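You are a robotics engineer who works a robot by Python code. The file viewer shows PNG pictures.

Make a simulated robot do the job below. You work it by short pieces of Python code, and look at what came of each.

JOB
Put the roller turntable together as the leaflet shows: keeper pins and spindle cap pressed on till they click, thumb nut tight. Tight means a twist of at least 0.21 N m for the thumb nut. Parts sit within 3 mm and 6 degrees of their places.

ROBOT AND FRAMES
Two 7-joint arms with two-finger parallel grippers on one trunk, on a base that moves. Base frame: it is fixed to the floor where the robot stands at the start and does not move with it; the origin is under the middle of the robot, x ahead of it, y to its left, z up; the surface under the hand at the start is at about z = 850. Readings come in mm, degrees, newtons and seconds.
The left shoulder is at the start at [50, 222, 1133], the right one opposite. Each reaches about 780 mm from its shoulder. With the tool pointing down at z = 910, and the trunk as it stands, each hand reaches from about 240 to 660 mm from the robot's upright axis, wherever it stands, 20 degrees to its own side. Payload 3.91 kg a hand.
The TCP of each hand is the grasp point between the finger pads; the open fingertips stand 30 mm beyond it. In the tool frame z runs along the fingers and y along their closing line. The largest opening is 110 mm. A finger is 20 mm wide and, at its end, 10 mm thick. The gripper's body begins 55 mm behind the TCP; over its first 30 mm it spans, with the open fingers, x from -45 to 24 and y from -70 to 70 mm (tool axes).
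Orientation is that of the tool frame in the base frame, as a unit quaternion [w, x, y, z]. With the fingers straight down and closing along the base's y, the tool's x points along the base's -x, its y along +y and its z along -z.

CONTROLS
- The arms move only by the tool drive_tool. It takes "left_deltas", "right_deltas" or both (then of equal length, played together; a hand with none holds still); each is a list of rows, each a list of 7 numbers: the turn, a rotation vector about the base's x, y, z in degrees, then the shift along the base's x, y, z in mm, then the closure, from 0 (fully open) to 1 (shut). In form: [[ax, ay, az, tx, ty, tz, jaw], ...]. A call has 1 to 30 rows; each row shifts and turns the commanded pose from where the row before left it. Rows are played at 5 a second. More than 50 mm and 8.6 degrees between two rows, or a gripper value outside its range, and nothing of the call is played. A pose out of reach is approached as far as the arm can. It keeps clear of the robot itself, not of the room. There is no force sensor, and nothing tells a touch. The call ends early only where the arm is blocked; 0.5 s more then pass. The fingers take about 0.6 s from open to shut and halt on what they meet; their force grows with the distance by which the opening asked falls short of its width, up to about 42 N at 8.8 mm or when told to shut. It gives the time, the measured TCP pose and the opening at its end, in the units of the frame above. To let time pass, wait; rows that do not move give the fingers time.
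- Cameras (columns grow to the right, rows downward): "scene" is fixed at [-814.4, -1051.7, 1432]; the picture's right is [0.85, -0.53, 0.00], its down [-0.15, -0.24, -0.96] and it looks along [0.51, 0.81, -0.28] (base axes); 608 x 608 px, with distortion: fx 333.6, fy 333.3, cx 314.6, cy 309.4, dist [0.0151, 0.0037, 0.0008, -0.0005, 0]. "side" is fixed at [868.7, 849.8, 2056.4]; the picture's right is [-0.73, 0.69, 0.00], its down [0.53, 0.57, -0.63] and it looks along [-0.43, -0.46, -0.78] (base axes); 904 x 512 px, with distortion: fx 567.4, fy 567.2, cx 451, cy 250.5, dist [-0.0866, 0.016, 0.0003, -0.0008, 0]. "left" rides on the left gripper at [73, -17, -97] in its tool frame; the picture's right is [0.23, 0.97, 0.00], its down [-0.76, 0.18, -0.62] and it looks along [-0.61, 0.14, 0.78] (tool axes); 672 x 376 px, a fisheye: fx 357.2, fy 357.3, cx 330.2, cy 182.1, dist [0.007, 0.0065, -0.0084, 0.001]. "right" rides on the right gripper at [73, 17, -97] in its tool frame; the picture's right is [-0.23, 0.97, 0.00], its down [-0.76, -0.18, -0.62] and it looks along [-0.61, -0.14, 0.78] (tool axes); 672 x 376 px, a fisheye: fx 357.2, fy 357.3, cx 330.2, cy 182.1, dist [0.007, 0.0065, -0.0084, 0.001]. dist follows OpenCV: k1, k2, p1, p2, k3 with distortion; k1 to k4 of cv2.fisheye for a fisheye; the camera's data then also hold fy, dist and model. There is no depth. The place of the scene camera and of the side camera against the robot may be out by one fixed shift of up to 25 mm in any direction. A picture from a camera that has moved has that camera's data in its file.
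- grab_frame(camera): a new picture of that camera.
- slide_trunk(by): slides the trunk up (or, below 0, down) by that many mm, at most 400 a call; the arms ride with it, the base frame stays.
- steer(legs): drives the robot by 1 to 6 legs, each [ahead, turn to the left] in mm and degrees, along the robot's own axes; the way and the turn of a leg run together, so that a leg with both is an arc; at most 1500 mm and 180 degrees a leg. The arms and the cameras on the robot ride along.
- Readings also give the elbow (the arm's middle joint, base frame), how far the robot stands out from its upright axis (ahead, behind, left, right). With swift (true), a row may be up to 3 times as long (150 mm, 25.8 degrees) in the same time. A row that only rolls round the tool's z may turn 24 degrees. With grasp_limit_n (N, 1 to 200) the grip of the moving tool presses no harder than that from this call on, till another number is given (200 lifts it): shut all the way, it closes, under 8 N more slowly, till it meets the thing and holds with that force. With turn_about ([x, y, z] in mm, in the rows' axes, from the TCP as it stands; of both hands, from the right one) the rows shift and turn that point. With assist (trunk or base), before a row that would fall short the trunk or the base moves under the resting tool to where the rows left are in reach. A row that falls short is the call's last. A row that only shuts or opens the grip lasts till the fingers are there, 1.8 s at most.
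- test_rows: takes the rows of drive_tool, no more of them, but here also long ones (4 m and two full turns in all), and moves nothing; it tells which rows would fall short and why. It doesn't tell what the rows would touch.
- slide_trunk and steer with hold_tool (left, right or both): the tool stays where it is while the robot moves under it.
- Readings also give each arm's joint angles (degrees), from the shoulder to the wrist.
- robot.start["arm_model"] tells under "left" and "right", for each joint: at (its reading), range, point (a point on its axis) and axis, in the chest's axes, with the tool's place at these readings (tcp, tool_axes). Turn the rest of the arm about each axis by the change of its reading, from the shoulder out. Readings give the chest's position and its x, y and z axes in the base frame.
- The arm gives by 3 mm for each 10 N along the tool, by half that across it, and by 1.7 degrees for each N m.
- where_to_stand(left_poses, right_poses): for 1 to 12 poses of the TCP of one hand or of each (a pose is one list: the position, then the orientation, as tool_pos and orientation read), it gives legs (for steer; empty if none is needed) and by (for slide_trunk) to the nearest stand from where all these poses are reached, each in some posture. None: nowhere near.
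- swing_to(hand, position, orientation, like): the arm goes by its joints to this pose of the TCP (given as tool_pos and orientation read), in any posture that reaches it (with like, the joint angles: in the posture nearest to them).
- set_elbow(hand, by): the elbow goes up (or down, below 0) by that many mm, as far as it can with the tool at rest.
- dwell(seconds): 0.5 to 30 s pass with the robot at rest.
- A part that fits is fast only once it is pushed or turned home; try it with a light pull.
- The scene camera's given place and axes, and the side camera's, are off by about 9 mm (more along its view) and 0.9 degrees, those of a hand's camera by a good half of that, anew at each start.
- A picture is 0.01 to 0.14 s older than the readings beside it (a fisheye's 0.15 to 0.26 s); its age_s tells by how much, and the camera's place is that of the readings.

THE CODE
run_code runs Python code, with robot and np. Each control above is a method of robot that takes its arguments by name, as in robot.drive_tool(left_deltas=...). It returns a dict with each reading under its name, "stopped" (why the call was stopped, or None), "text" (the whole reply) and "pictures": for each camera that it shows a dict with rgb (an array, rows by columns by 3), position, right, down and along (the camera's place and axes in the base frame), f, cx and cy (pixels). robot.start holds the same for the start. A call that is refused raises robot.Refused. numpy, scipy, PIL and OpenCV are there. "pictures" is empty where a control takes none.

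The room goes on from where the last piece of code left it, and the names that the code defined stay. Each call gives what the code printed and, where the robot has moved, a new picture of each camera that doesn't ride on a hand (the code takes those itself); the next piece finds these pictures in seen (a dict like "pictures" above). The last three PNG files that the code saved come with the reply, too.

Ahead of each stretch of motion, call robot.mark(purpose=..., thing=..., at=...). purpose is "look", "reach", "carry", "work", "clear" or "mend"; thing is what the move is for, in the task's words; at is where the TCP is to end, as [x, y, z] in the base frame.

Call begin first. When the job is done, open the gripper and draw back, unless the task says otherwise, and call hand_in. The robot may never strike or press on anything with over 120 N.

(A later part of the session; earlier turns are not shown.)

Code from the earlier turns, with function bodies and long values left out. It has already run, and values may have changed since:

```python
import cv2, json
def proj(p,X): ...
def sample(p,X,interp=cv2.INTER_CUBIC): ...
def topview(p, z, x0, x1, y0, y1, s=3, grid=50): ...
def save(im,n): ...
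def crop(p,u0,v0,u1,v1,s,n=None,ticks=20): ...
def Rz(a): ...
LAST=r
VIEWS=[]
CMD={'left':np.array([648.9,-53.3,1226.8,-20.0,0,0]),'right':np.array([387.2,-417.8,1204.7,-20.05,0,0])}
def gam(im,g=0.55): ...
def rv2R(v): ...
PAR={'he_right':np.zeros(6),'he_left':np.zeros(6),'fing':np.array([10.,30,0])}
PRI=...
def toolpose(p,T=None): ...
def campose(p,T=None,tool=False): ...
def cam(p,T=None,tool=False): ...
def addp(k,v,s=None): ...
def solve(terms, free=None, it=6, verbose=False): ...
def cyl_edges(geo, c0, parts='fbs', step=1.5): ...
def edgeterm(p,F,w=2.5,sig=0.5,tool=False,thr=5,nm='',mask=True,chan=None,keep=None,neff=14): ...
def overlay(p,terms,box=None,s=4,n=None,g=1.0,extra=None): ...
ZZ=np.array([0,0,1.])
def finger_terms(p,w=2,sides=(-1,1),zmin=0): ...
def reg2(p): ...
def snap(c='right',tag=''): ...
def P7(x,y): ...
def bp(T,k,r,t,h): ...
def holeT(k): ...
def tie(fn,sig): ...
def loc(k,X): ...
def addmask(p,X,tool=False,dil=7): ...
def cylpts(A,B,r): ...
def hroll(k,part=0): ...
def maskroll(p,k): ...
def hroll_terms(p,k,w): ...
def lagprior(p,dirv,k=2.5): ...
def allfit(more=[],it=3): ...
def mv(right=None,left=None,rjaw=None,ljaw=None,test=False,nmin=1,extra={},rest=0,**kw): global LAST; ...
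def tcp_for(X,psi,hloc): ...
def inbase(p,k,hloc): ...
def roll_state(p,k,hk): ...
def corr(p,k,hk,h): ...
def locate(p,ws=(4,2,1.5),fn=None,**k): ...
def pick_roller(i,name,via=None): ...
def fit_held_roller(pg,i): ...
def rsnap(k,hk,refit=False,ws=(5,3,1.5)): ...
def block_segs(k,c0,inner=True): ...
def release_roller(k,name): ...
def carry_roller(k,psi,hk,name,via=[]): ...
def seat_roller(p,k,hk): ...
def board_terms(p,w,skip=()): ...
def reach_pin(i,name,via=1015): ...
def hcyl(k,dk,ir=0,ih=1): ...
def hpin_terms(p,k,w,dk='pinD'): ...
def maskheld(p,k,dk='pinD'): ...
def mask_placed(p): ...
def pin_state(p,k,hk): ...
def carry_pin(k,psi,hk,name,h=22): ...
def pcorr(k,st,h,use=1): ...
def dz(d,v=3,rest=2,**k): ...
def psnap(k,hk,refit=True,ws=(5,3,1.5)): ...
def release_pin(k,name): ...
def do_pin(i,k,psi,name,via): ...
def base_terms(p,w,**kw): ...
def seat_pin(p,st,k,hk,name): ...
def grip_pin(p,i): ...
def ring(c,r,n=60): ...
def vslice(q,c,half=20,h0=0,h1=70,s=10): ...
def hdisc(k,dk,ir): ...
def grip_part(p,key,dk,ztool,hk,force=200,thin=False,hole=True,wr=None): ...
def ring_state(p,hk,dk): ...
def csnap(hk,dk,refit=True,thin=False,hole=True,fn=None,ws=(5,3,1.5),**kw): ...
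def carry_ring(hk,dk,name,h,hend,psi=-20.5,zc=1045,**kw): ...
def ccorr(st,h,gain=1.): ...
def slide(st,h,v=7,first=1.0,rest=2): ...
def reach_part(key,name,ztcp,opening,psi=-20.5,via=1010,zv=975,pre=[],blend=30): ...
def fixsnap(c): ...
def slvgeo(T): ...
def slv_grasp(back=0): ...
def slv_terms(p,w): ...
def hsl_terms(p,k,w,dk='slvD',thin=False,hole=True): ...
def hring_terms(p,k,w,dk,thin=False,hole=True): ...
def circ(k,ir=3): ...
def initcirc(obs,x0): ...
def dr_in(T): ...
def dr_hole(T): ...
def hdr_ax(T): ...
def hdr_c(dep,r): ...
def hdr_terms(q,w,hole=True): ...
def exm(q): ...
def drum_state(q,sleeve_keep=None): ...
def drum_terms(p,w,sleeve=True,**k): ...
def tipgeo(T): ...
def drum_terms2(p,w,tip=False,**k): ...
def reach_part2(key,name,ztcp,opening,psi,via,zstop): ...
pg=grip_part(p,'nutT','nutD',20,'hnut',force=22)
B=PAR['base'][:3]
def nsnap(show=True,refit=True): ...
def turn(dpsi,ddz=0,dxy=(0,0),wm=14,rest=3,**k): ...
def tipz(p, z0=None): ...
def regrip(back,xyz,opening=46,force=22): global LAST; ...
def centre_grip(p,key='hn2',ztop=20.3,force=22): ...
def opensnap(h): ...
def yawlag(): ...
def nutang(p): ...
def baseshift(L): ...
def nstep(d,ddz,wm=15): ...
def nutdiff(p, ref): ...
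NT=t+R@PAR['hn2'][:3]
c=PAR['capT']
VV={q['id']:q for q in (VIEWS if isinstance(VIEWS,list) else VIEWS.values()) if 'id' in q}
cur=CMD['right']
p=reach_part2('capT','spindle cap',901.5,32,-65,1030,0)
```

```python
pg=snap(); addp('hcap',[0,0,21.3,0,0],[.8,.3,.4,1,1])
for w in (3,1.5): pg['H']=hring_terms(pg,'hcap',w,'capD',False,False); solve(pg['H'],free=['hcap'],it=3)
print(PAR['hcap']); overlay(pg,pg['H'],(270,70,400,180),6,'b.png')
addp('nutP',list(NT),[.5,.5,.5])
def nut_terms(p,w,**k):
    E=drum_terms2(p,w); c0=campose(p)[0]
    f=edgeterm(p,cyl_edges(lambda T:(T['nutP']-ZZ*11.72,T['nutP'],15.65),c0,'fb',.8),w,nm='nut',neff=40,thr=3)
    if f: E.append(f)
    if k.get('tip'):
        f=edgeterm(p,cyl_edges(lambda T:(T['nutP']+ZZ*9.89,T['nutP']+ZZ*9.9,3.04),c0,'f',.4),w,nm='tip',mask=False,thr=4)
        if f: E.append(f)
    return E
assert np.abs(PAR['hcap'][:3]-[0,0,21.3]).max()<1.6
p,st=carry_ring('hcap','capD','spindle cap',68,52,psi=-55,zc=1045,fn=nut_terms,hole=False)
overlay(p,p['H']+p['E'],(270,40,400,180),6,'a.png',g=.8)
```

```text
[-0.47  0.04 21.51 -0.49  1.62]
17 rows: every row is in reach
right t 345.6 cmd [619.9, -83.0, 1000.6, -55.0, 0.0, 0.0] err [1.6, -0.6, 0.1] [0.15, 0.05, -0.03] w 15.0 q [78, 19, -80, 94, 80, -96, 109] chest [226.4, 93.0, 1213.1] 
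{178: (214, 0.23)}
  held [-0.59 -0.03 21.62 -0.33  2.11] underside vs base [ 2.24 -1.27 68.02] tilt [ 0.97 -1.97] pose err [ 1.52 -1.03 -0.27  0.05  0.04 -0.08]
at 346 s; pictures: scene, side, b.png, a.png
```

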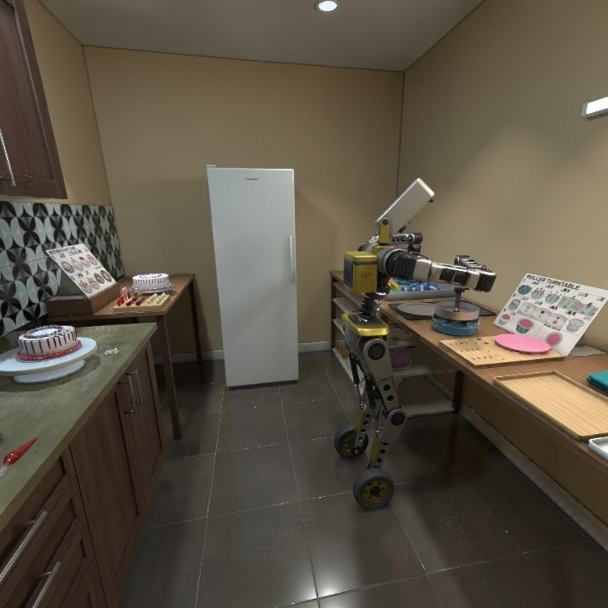

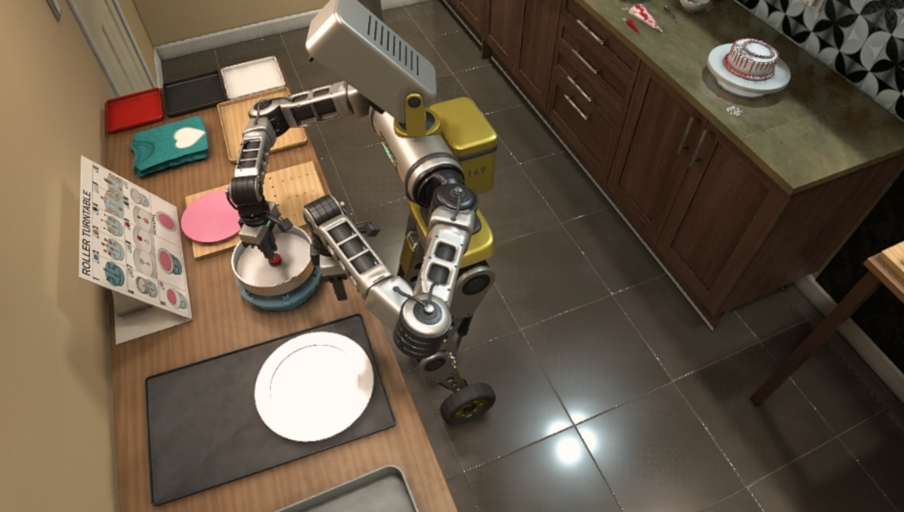

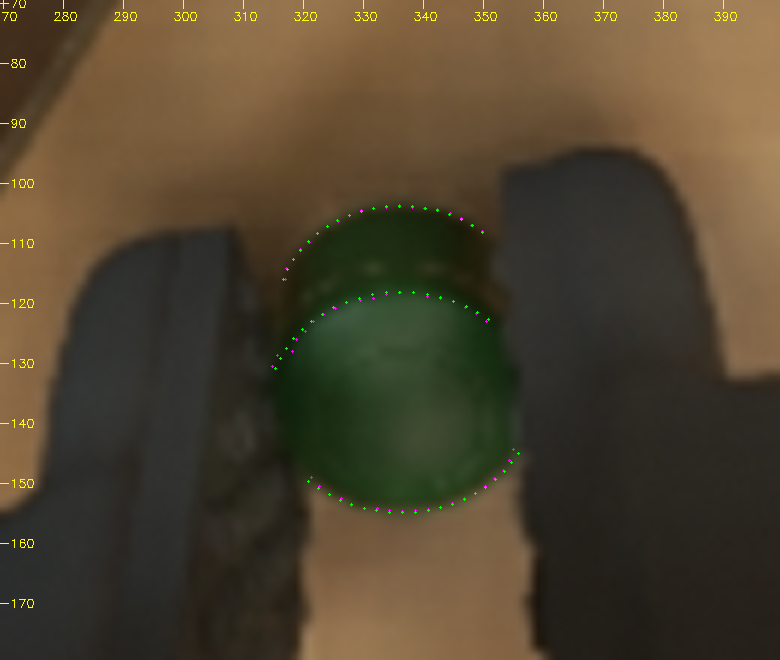

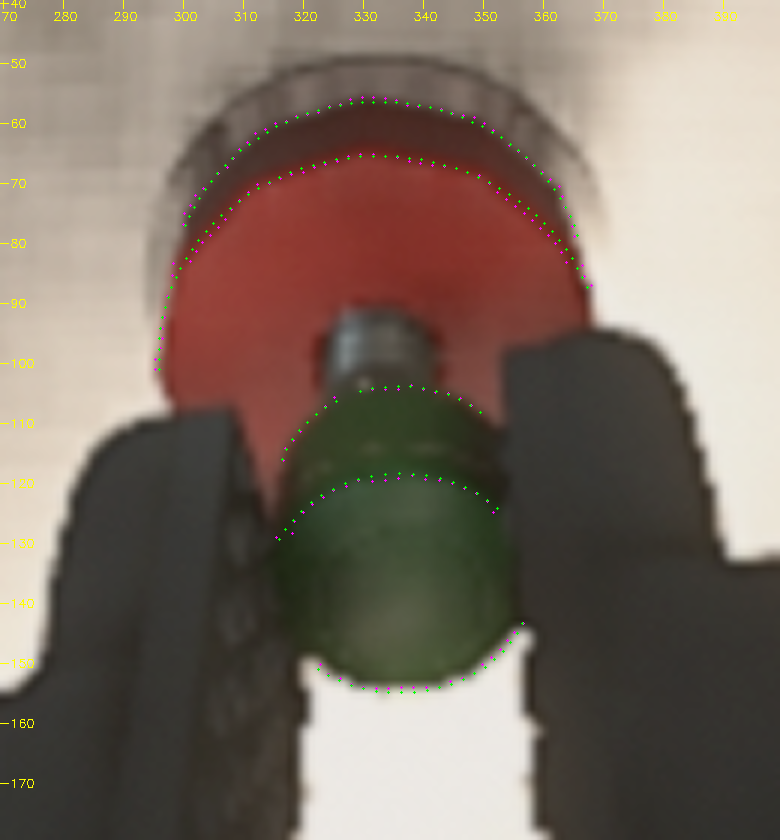

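```python
PRI['hcap']=(PAR['hcap'].copy(),np.array([.4,.2,.4,.5,.5]))
NO=np.r_[(NT-B)[:2],0]
slide((st[0]-NO,st[1]),56.5,v=4,first=1.5,rest=3)
def capsnap():
    p,st=csnap('hcap','capD',hole=False,fn=nut_terms); print('   off axis',st[0]-NO)
    overlay(p,p['H']+p['E'],(270,40,400,180),6,'a.png',g=.8); return p,st
p,st=capsnap()
```

```text
right t 347.3 cmd [618.3, -82.5, 989.1, -55.0, 0.0, 0.0] err [-0.4, 0.3, -0.8] [0.1, -0.05, -0.03] w 15.0 q [77, 19, -80, 95, 78, -95, 109] chest [226.5, 93.1, 1213.1] 
{179: (172, 0.25)}
  held [-0.65 -0.   21.81 -0.38  2.39] underside vs base [-0.17 -0.49 54.88] tilt [ 1.04 -2.2 ] pose err [ 0.7  -0.76 -1.7   0.03 -0.02 -0.06]
   off axis [-0.76  0.26 54.88]
at 347 s; pictures: scene, side, a.png
```

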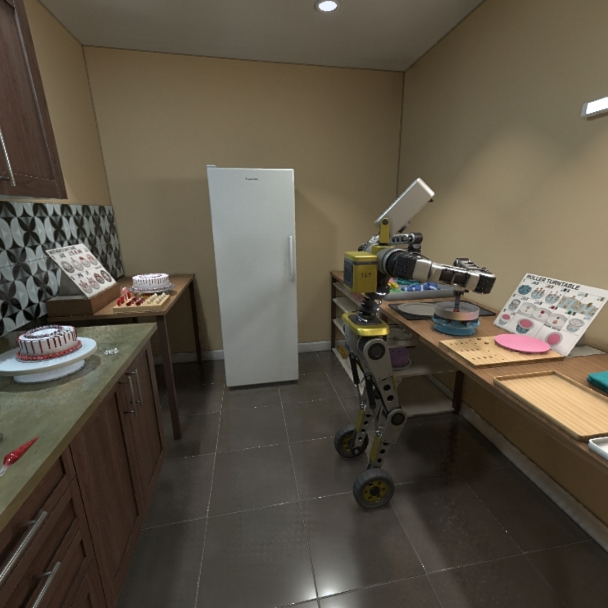

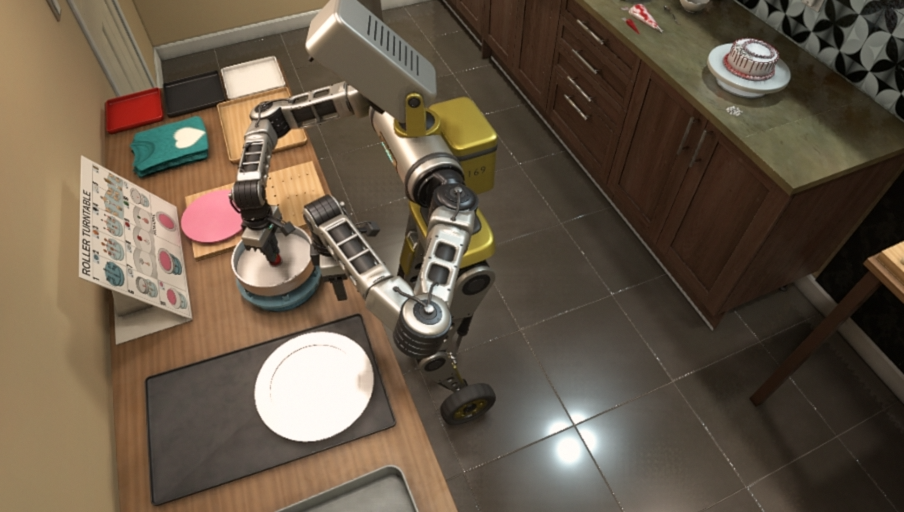

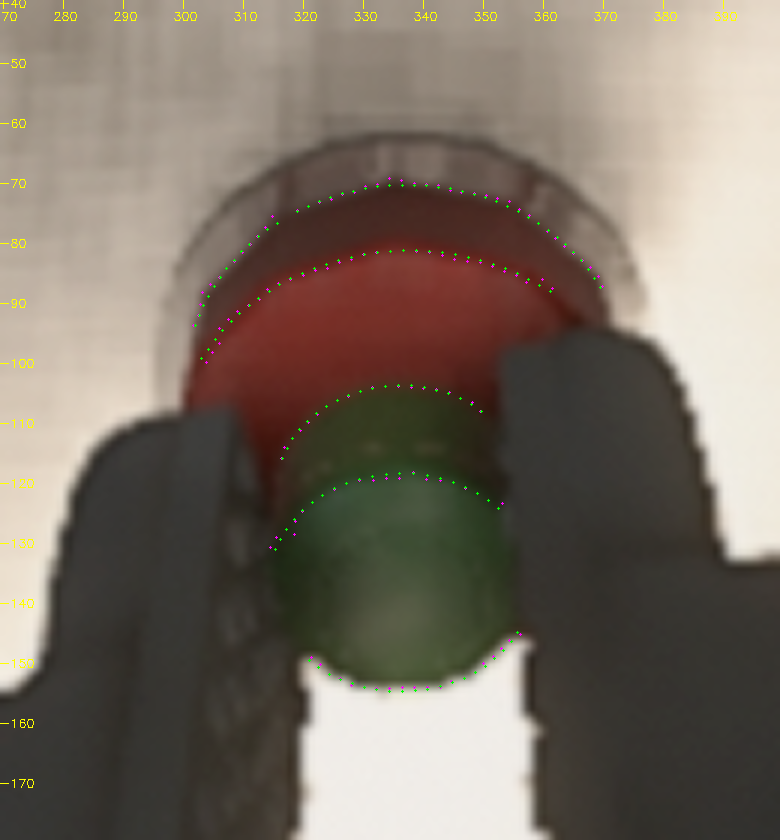

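```python
c=CMD['right']; robot.mark(purpose='work',thing='spindle cap',at=[c[0],c[1],984.5])
mv(right=[[c[0]+0.4,c[1]-0.1,c[2]-6]],v=2.5,acc=3,rest=2); p,st=capsnap()
ov=PAR['v%d'%p['id']][2]+1.5; print('overtravel',ov)
dz(-min(6.5,max(2,8.5-ov)),v=2.5); p,st=capsnap()
```

```text
right t 348.6 cmd [618.7, -82.6, 983.1, -55.0, 0.0, 0.0] err [0.0, 0.6, 4.7] [0.2, -0.11, -0.03] w 15.0 q [77, 19, -81, 95, 78, -95, 109] chest [226.0, 93.1, 1213.1] 
{180: (168, 0.26)}
  held [-0.64  0.01 21.78 -0.39  2.41] underside vs base [-0.02 -0.32 53.97] tilt [ 1.   -2.22] pose err [ 0.42 -0.51  3.36  0.02 -0.06 -0.05]
   off axis [-0.6   0.43 53.97]
overtravel 4.857511203718074
right t 349.7 cmd [618.7, -82.6, 979.5, -55.0, 0.0, 0.0] err [0.2, 0.5, 6.7] [0.15, -0.21, -0.03] w 15.0 q [77, 19, -81, 95, 78, -95, 109] chest [226.4, 92.5, 1211.3] 
{181: (166, 0.24)}
  held [-0.62 -0.02 21.73 -0.45  2.35] underside vs base [ 0.36 -0.28 52.98] tilt [ 0.77 -2.29] pose err [ 0.75 -0.52  5.96  0.11 -0.21 -0.04]
   off axis [-0.22  0.47 52.98]
at 350 s; pictures: scene, side, a.png
```

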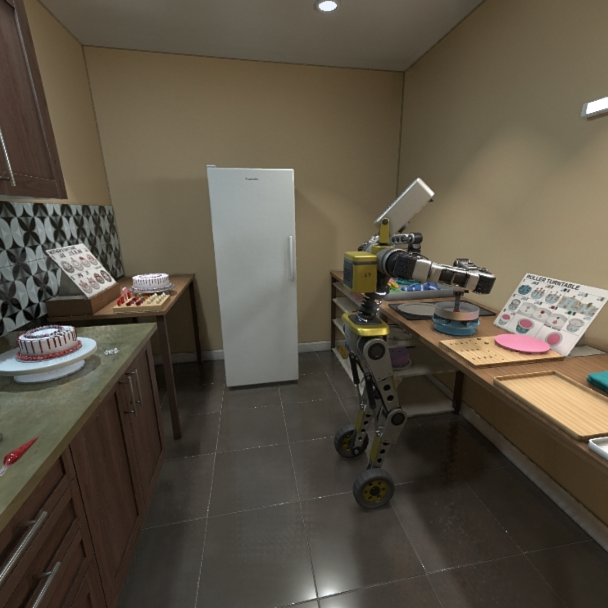

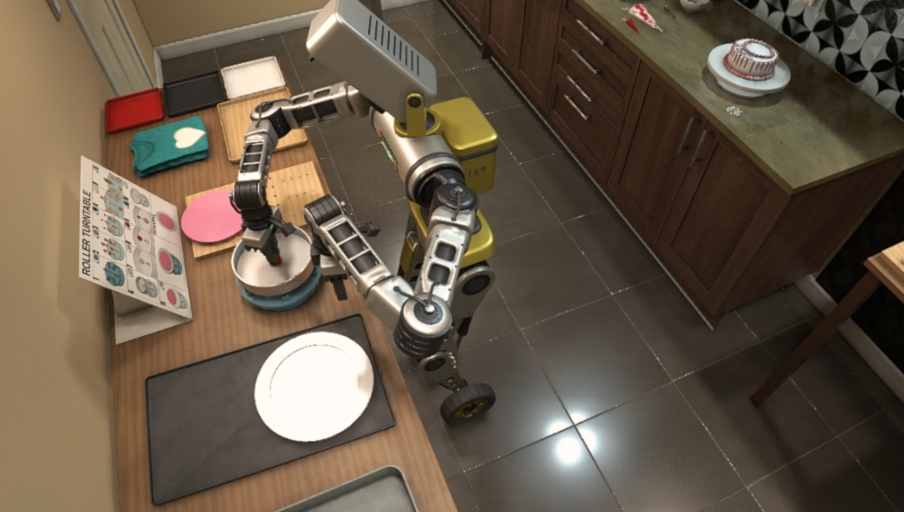

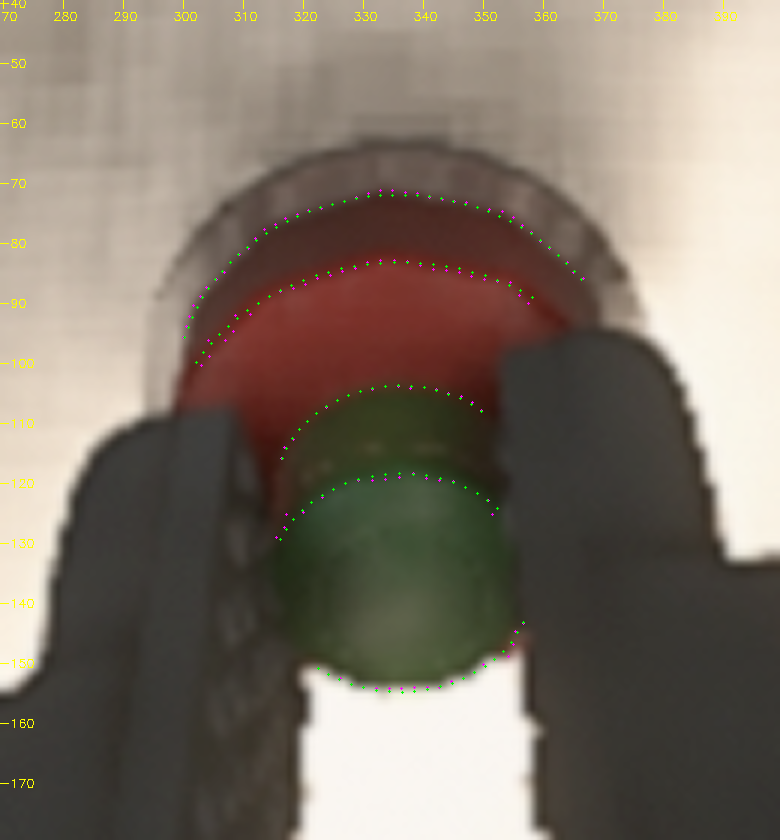

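```python
dz(-3.0,v=2.5); p,st=capsnap()
```

```text
right t 350.8 cmd [618.7, -82.6, 976.5, -55.0, 0.0, 0.0] err [0.1, 0.5, 9.6] [0.09, -0.57, 0.08] w 15.0 q [77, 19, -80, 95, 78, -95, 109] chest [226.0, 92.5, 1211.3] 
{182: (167, 0.22)}
  held [-0.61 -0.02 21.73 -0.44  2.31] underside vs base [ 0.33 -0.27 52.98] tilt [ 0.47 -2.17] pose err [ 0.55 -0.45  8.95  0.02 -0.5  -0.01]
   off axis [-0.26  0.49 52.98]
at 351 s; pictures: scene, side, a.png
```

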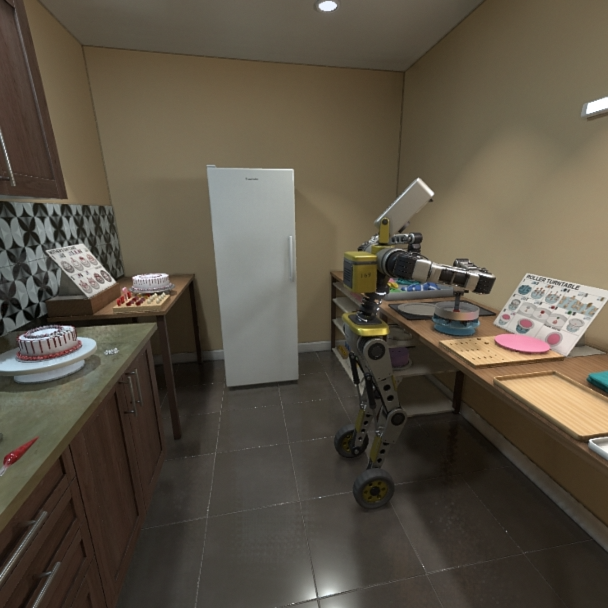

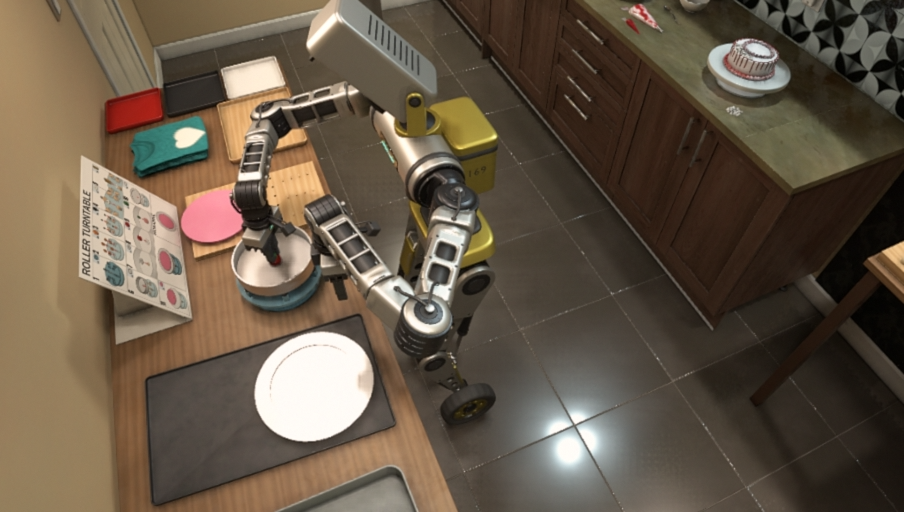

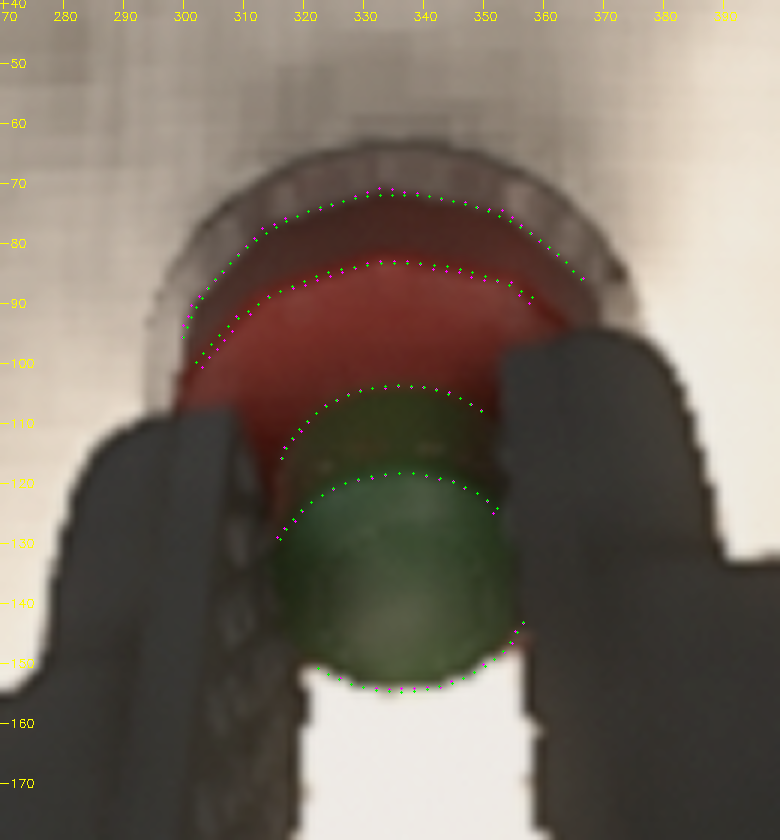

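```python
c=CMD['right']; mv(right=[[c[0],c[1],989.0]],v=4,acc=3,vend=1.5,rest=3); p,st=capsnap()
```

```text
right t 352.7 cmd [618.7, -82.6, 989.0, -55.0, 0.0, 0.0] err [-0.5, -0.1, 0.9] [0.15, 0.05, -0.03] w 15.0 q [77, 19, -80, 95, 78, -96, 109] chest [227.2, 92.6, 1211.8] 
{183: (179, 0.23)}
  held [-0.61 -0.03 21.76 -0.42  2.31] underside vs base [ 0.32 -0.4  57.01] tilt [ 1.  -2.2] pose err [ 0.84 -0.6   0.5   0.07  0.01 -0.02]
   off axis [-0.27  0.36 57.01]
at 353 s; pictures: scene, side, a.png
```

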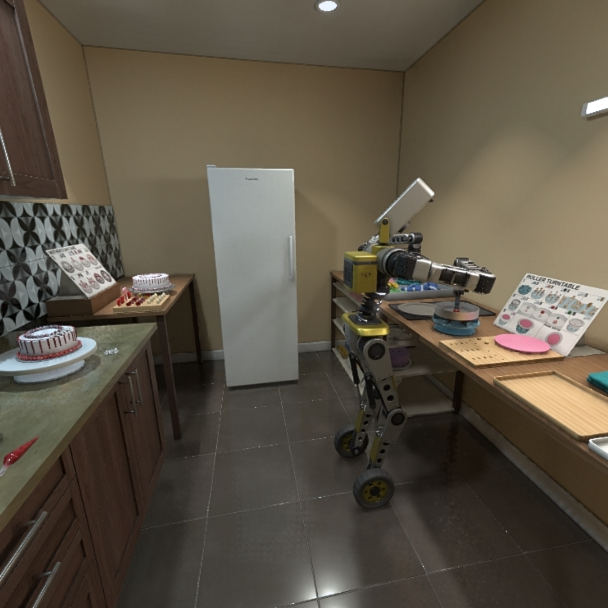

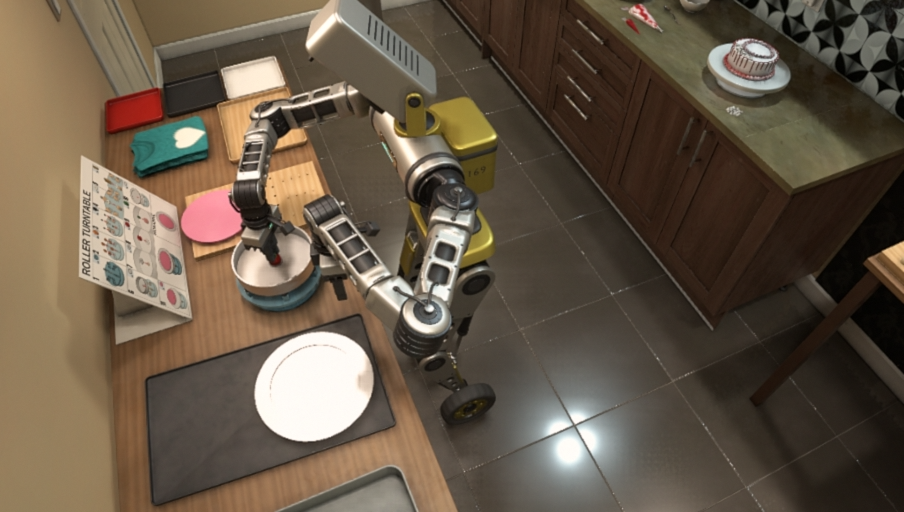

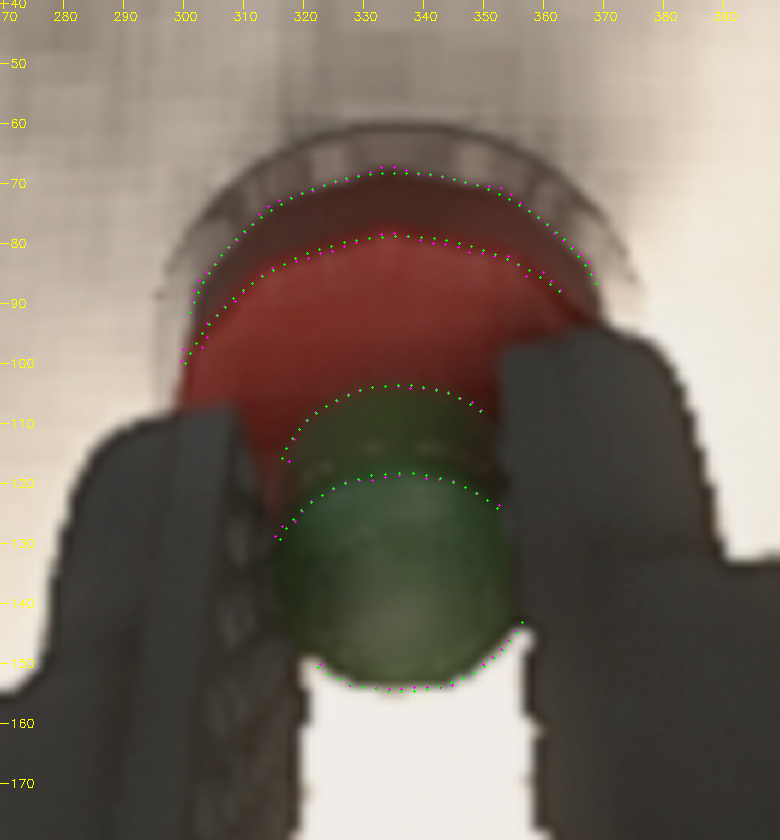

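```python
c=CMD['right'].copy(); robot.mark(purpose='mend',thing='spindle cap',at=[c[0],c[1],976.0])
mv(right=[[c[0],c[1],995.5]],v=5,acc=4,rest=0)
mv(right=[[c[0]+0.1,c[1]-0.1,983.5]],v=4,acc=3,rest=2); p,st=capsnap()
dz(-7.5,v=2.5); p,st=capsnap()
```

```text
right t 353.6 cmd [618.7, -82.6, 995.5, -55.0, 0.0, 0.0] err [-0.6, 0.3, -0.8] [0.31, 0.1, -0.03] w 15.0 q [77, 19, -80, 95, 79, -96, 109] chest [227.1, 92.6, 1211.7] 
right t 355.1 cmd [618.8, -82.7, 983.5, -55.0, 0.0, 0.0] err [-0.4, 1.1, 3.4] [0.31, -0.16, 0.08] w 15.0 q [76, 19, -80, 94, 78, -95, 109] chest [225.6, 92.0, 1212.4] 
{184: (167, 0.23)}
  held [-0.61 -0.01 21.71 -0.46  2.25] underside vs base [ 0.06  0.   53.95] tilt [ 0.79 -2.26] pose err [ 0.37 -0.16  2.89  0.16 -0.13  0.02]
   off axis [-0.53  0.75 53.95]
right t 356.4 cmd [618.8, -82.7, 976.0, -55.0, 0.0, 0.0] err [-1.2, 0.4, 10.7] [0.2, -0.36, -0.03] w 15.0 q [76, 19, -80, 94, 77, -95, 109] chest [225.3, 93.6, 1212.9] 
{185: (166, 0.23)}
  held [-0.6  -0.   21.69 -0.34  2.25] underside vs base [ 0.31 -0.25 53.  ] tilt [ 0.72 -2.04] pose err [ 0.55 -0.32  9.42 -0.01 -0.29 -0.05]
   off axis [-0.27  0.5  53.  ]
at 356 s; pictures: scene, side, a.png
```

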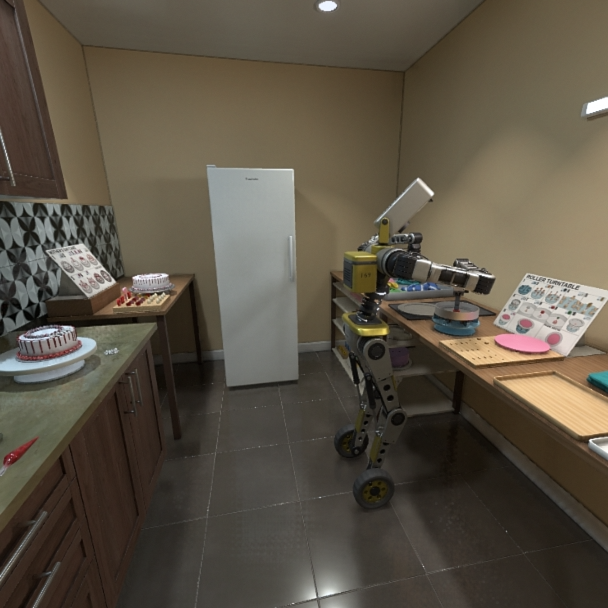

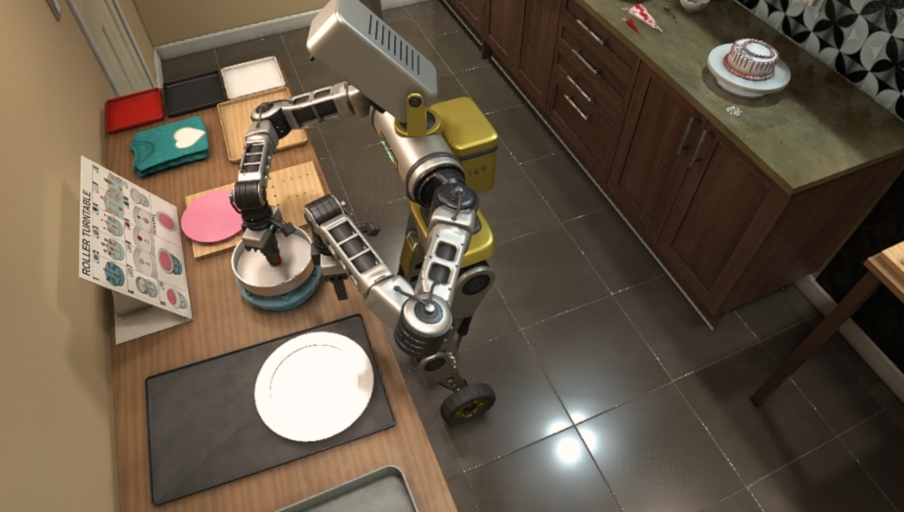

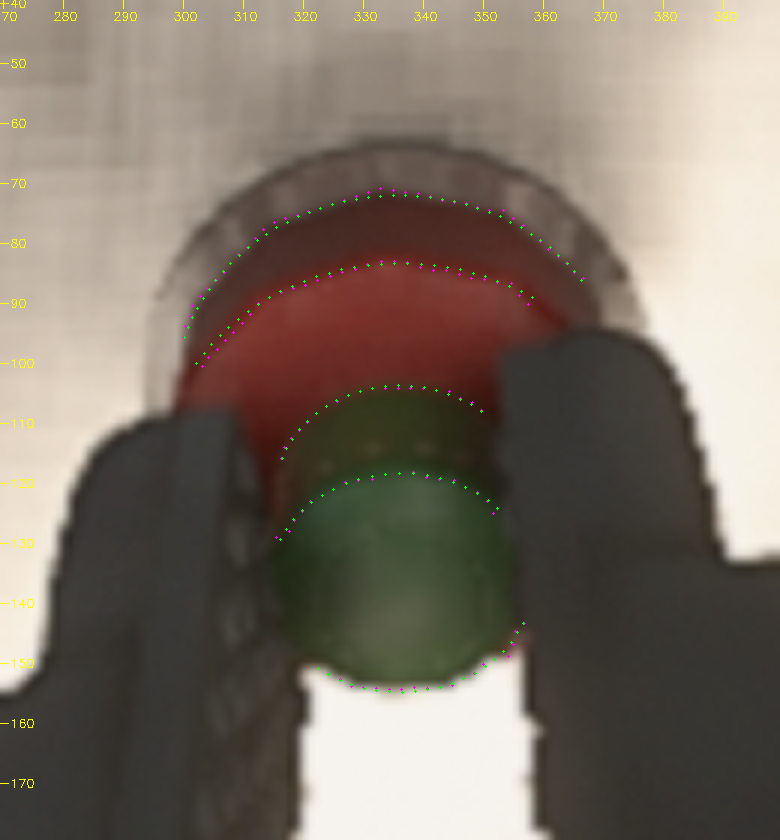

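```python
c=CMD['right'].copy(); robot.mark(purpose='work',thing='spindle cap',at=[c[0],c[1],990.5])
mv(right=[[c[0]+0.2,c[1]-0.2,984.0]],v=4,acc=3,vend=2,rest=0)
mv(rjaw=1.0,nmin=2,extra=dict(grasp_limit_n=4))
p0,st=capsnap()
dz(6.5,v=2.5,rest=3)
p=snap(); v='v%d'%p['id']; PRI[v][1][:3]=2.5; PRI[v][0][:3]=(p['e'][0]+p['e'][1])/2; PAR[v][:3]=PRI[v][0][:3]; PRI[v][1][3:]=.2
maskheld(p,'hcap','capD')
p['E']=locate(p,(5,3,1.5),drum_terms2); t,R=toolpose(p); print(t,PAR[v])
ex=[proj(cam(p,tool=True),ring(PAR['hcap'][:3],7.92,40)),proj(cam(p),ring(np.r_[B[:2]+st[0][:2],B[2]+53+10.75],7.92,40))]
save(np.hstack([overlay(p0,[],(280,50,390,170),5,g=.8),overlay(p,[],(280,50,390,170),5,g=.8,extra=ex[1])]),'a.png')
```

```text
right t 357.4 cmd [619.0, -82.9, 984.0, -55.0, 0.0, 0.0] err [-1.3, 0.6, 2.7] [0.0, 0.0, -0.03] w 15.0 q [76, 19, -80, 94, 78, -95, 109] chest [227.1, 92.7, 1212.3] 
right t 357.9 cmd [619.0, -82.9, 984.0, -55.0, 0.0, 0.0] err [-1.3, 0.6, 2.7] [0.1, -0.05, -0.03] w 15.3 q [76, 19, -80, 94, 78, -95, 109] chest [227.1, 92.7, 1212.5] 
{186: (166, 0.26)}
  held [-0.6  -0.02 21.7  -0.34  2.23] underside vs base [ 0.33 -0.26 52.98] tilt [ 0.93 -2.01] pose err [ 0.51 -0.11  1.41 -0.02 -0.07 -0.04]
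   off axis [-0.25  0.5  52.98]
right t 359.4 cmd [619.0, -82.9, 990.5, -55.0, 0.0, 0.0] err [-0.6, 1.6, -1.4] [0.1, -0.05, -0.13] w 15.6 q [77, 19, -80, 95, 78, -96, 109] chest [226.7, 92.9, 1212.5] 
{187: (98, 0.2)}
[619.2  -82.82 988.13] [ 0.21  0.05 -2.37  0.09  0.04 -0.09]
at 359 s; pictures: scene, side, a.png
```

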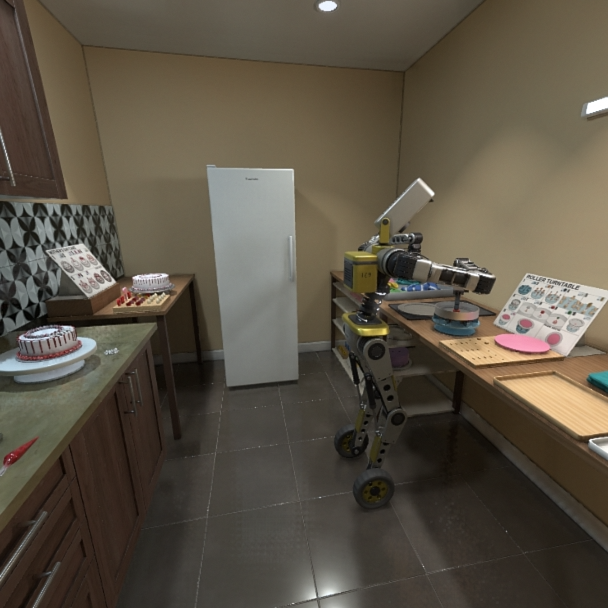

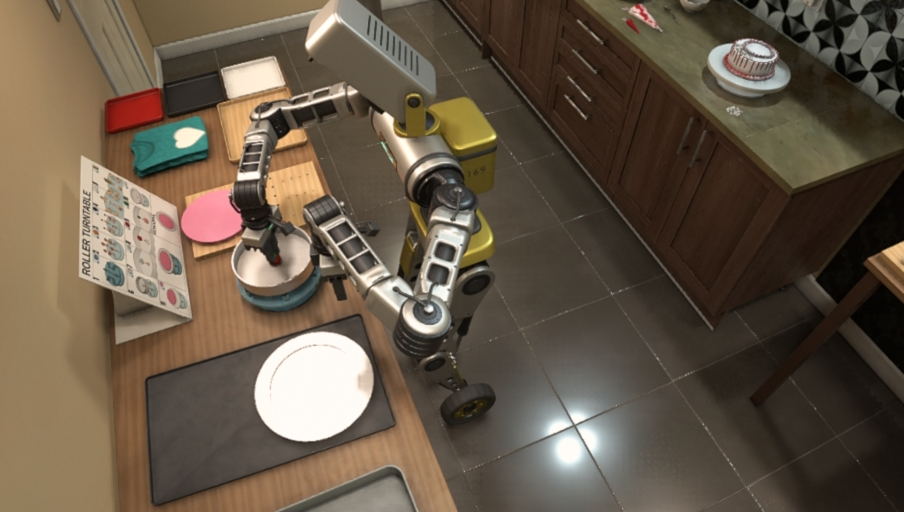

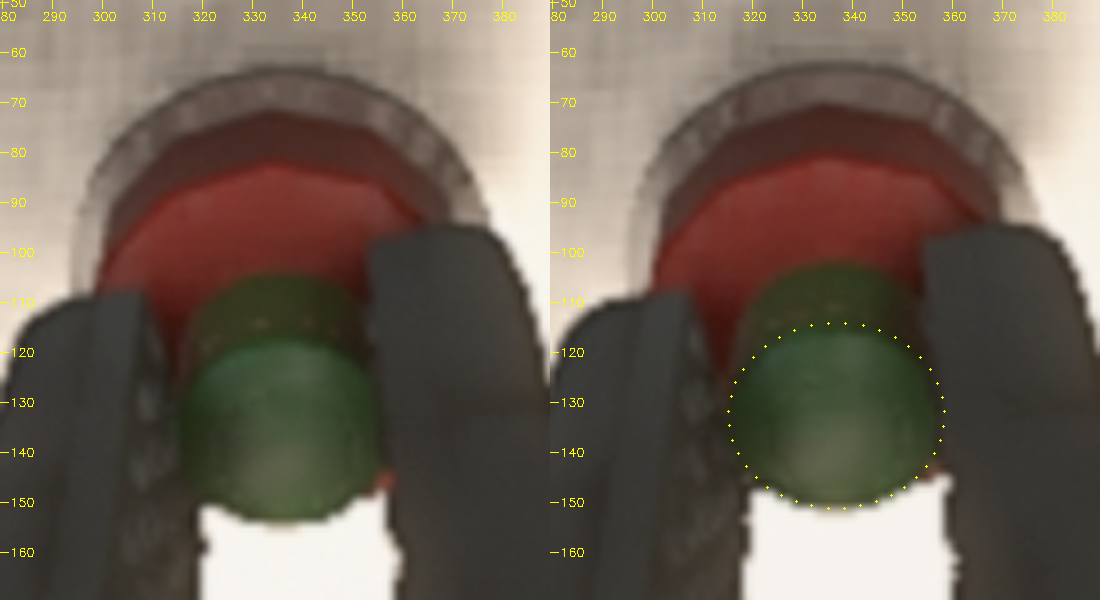

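```python
L=snap('left'); S=fixsnap('side')
save(L['rgb'],'a.png')
save(crop(S['rgb'],200,180,420,460,4),'b.png')
VV={q['id']:q for q in (VIEWS if isinstance(VIEWS,list) else VIEWS.values()) if 'id' in q}
c=PAR['plat']; cands=[]
for i,q in VV.items():
    try:
        cq=cam(q); X=ring(c[:3],c[3],24); uv=proj(cq,X); ok=(uv[:,0]>0)&(uv[:,0]<q['rgb'].shape[1])&(uv[:,1]>0)&(uv[:,1]<(250 if q['rgb'].shape[0]<400 else 500))&((X-cq['position'])@cq['along']>0)
        if ok.sum()>6: cands.append((i,q.get('cam'),int(ok.sum()),cq['position'].round().tolist()))
    except Exception as e: pass
print(cands)
```

```text
[(0, 'left', 15, [374.0, -10.0, 1253.0]), (1, 'right', 9, [260.0, -411.0, 1219.0]), (2, 'left', 17, [575.0, -44.0, 1328.0]), (4, 'left', 24, [507.0, 221.0, 1222.0]), (7, 'side', 24, [880.0, 854.0, 2059.0]), (8, 'scene', 24, [-814.0, -1053.0, 1430.0]), (25, 'right', 11, [623.0, -68.0, 1053.0]), (26, 'right', 8, [622.0, -70.0, 1035.0]), (27, 'right', 8, [623.0, -69.0, 1036.0]), (28, 'right', 9, [623.0, -70.0, 1035.0]), (29, 'right', 7, [623.0, -70.0, 1029.0]), (37, 'right', 7, [605.0, -85.0, 1054.0]), (75, 'right', 8, [614.0, -52.0, 1053.0]), (76, 'right', 8, [618.0, -51.0, 1053.0]), (77, 'right', 7, [616.0, -51.0, 1048.0]), (80, 'right', 7, [618.0, -52.0, 1042.0]), (83, 'right', 9, [645.0, -65.0, 1055.0]), (84, 'right', 10, [645.0, -65.0, 1050.0]), (85, 'right', 10, [644.0, -66.0, 1043.0]), (86, 'right', 10, [645.0, -65.0, 1043.0]), (87, 'right', 10, [646.0, -65.0, 1045.0]), (104, 'side', 24, [878.0, 851.0, 2058.0]), (105, 'scene', 24, [-814.0, -1053.0, 1430.0]), (113, 'left', 15, [859.0, 51.0, 1048.0]), (116, 'left', 11, [860.0, 56.0, 1021.0]), (117, 'left', 7, [511.0, -76.0, 1108.0]), (125, 'left', 24, [507.0, 204.0, 1195.0]), (139, 'left', 24, [506.0, 204.0, 1195.0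]), (141, 'left', 24, [506.0, 204.0, 1195.0]), (144, 'right', 7, [553.0, -87.0, 1063.0]), (147, 'right', 7, [553.0, -88.0, 1062.0]), (148, 'left', 24, [506.0, 204.0, 1195.0]), (151, 'right', 9, [656.0, -139.0, 1061.0]), (152, 'left', 24, [506.0, 204.0, 1195.0]), (154, 'left', 24, [506.0, 204.0, 1195.0]), (155, 'right', 8, [557.0, -104.0, 1061.0]), (156, 'left', 24, [506.0, 204.0, 1195.0]), (157, 'right', 7, [561.0, -54.0, 1061.0]), (158, 'left', 24, [506.0, 204.0, 1195.0]), (160, 'left', 24, [506.0, 204.0, 1195.0]), (162, 'left', 24, [506.0, 204.0, 1195.0]), (164, 'right', 7, [666.0, -132.0, 1061.0]), (165, 'left', 24, [506.0, 204.0, 1195.0]), (167, 'left', 24, [506.0, 204.0, 1195.0]), (168, 'right', 7, [564.0, -121.0, 1060.0]), (169, 'left', 24, [506.0, 204.0, 1195.0]), (170, 'right', 10, [555.0, -65.0, 1060.0]), (171, 'left', 24, [506.0, 204.0, 1195.0]), (173, 'left', 24, [506.0, 204.0, 1195.0]), (188, 'left', 24, [506.0, 204.0, 1195.0]), (189, 'side', 24, [880.0, 854.0, 2059.0])]
at 359 s; pictures: a.png, b.png
```

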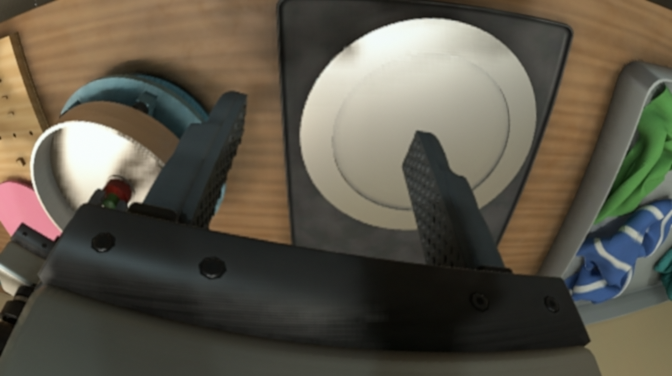

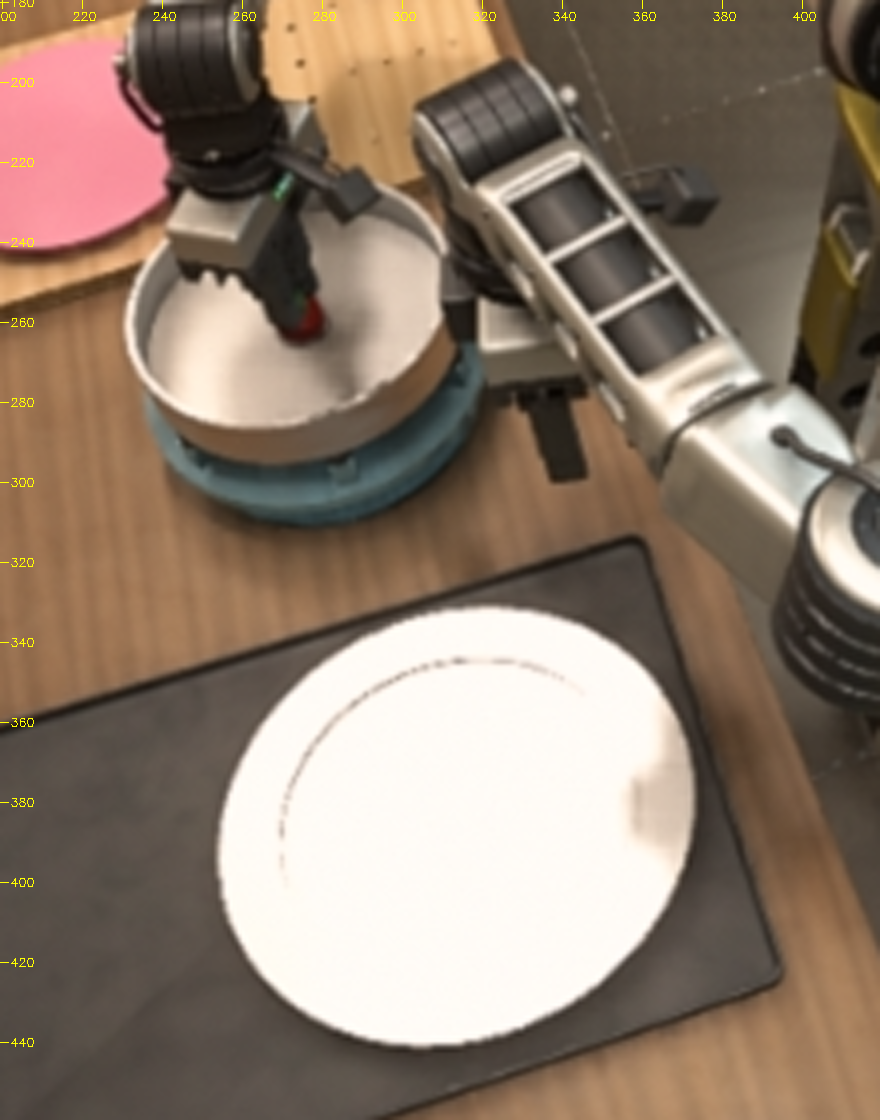

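```python
c=PAR['plat']
def uvview(p,z,cen,half,s=2.5,ang=-20.3):
    a=np.arange(half,-half,-1/s); V,U=np.meshgrid(a,a); X=np.stack([U,V,0*U],-1)@Rz(ang).T+[cen[0],cen[1],z]
    im=sample(p,X).copy()
    for k in range(-int(half//50)*50,int(half),50):
        r=int((half-k)*s); cv2.putText(im,'%d'%k,(2,r+4),0,.4,(255,255,0),1); cv2.putText(im,'%d'%k,(r-10,12),0,.4,(255,255,0),1)
        for m in range(-int(half//50)*50,int(half),50): cv2.drawMarker(im,(int((half-m)*s),r),(0,255,255),cv2.MARKER_CROSS,7,1)
    return im
save(np.hstack([uvview(L,858,c,200,2),uvview(S,858,c,200,2)]),'a.png')
save(np.vstack([gam(VV[113]['rgb'],.8),gam(VV[116]['rgb'],.8)]),'b.png')
print(LAST['robot x, y, heading'],LAST['chest position'],LAST['trunk travel left (down, up)'],LAST['left_joint angles'],LAST['right_joint angles'],LAST['left_elbow'],LAST['right_elbow'])
```

```text
[226.2, 92.5, -20.3] [226.7, 92.9, 1212.5] [-454.0, 28.0] [101.8, 60.1, -85.0, 135.1, -74.8, 96.3, -119.0] [77.1, 19.0, -80.3, 95.1, 78.3, -96.3, 109.4] [588.6, 463.9, 1248.5] [436.4, -302.4, 1150.3]
at 359 s; pictures: a.png, b.png
```

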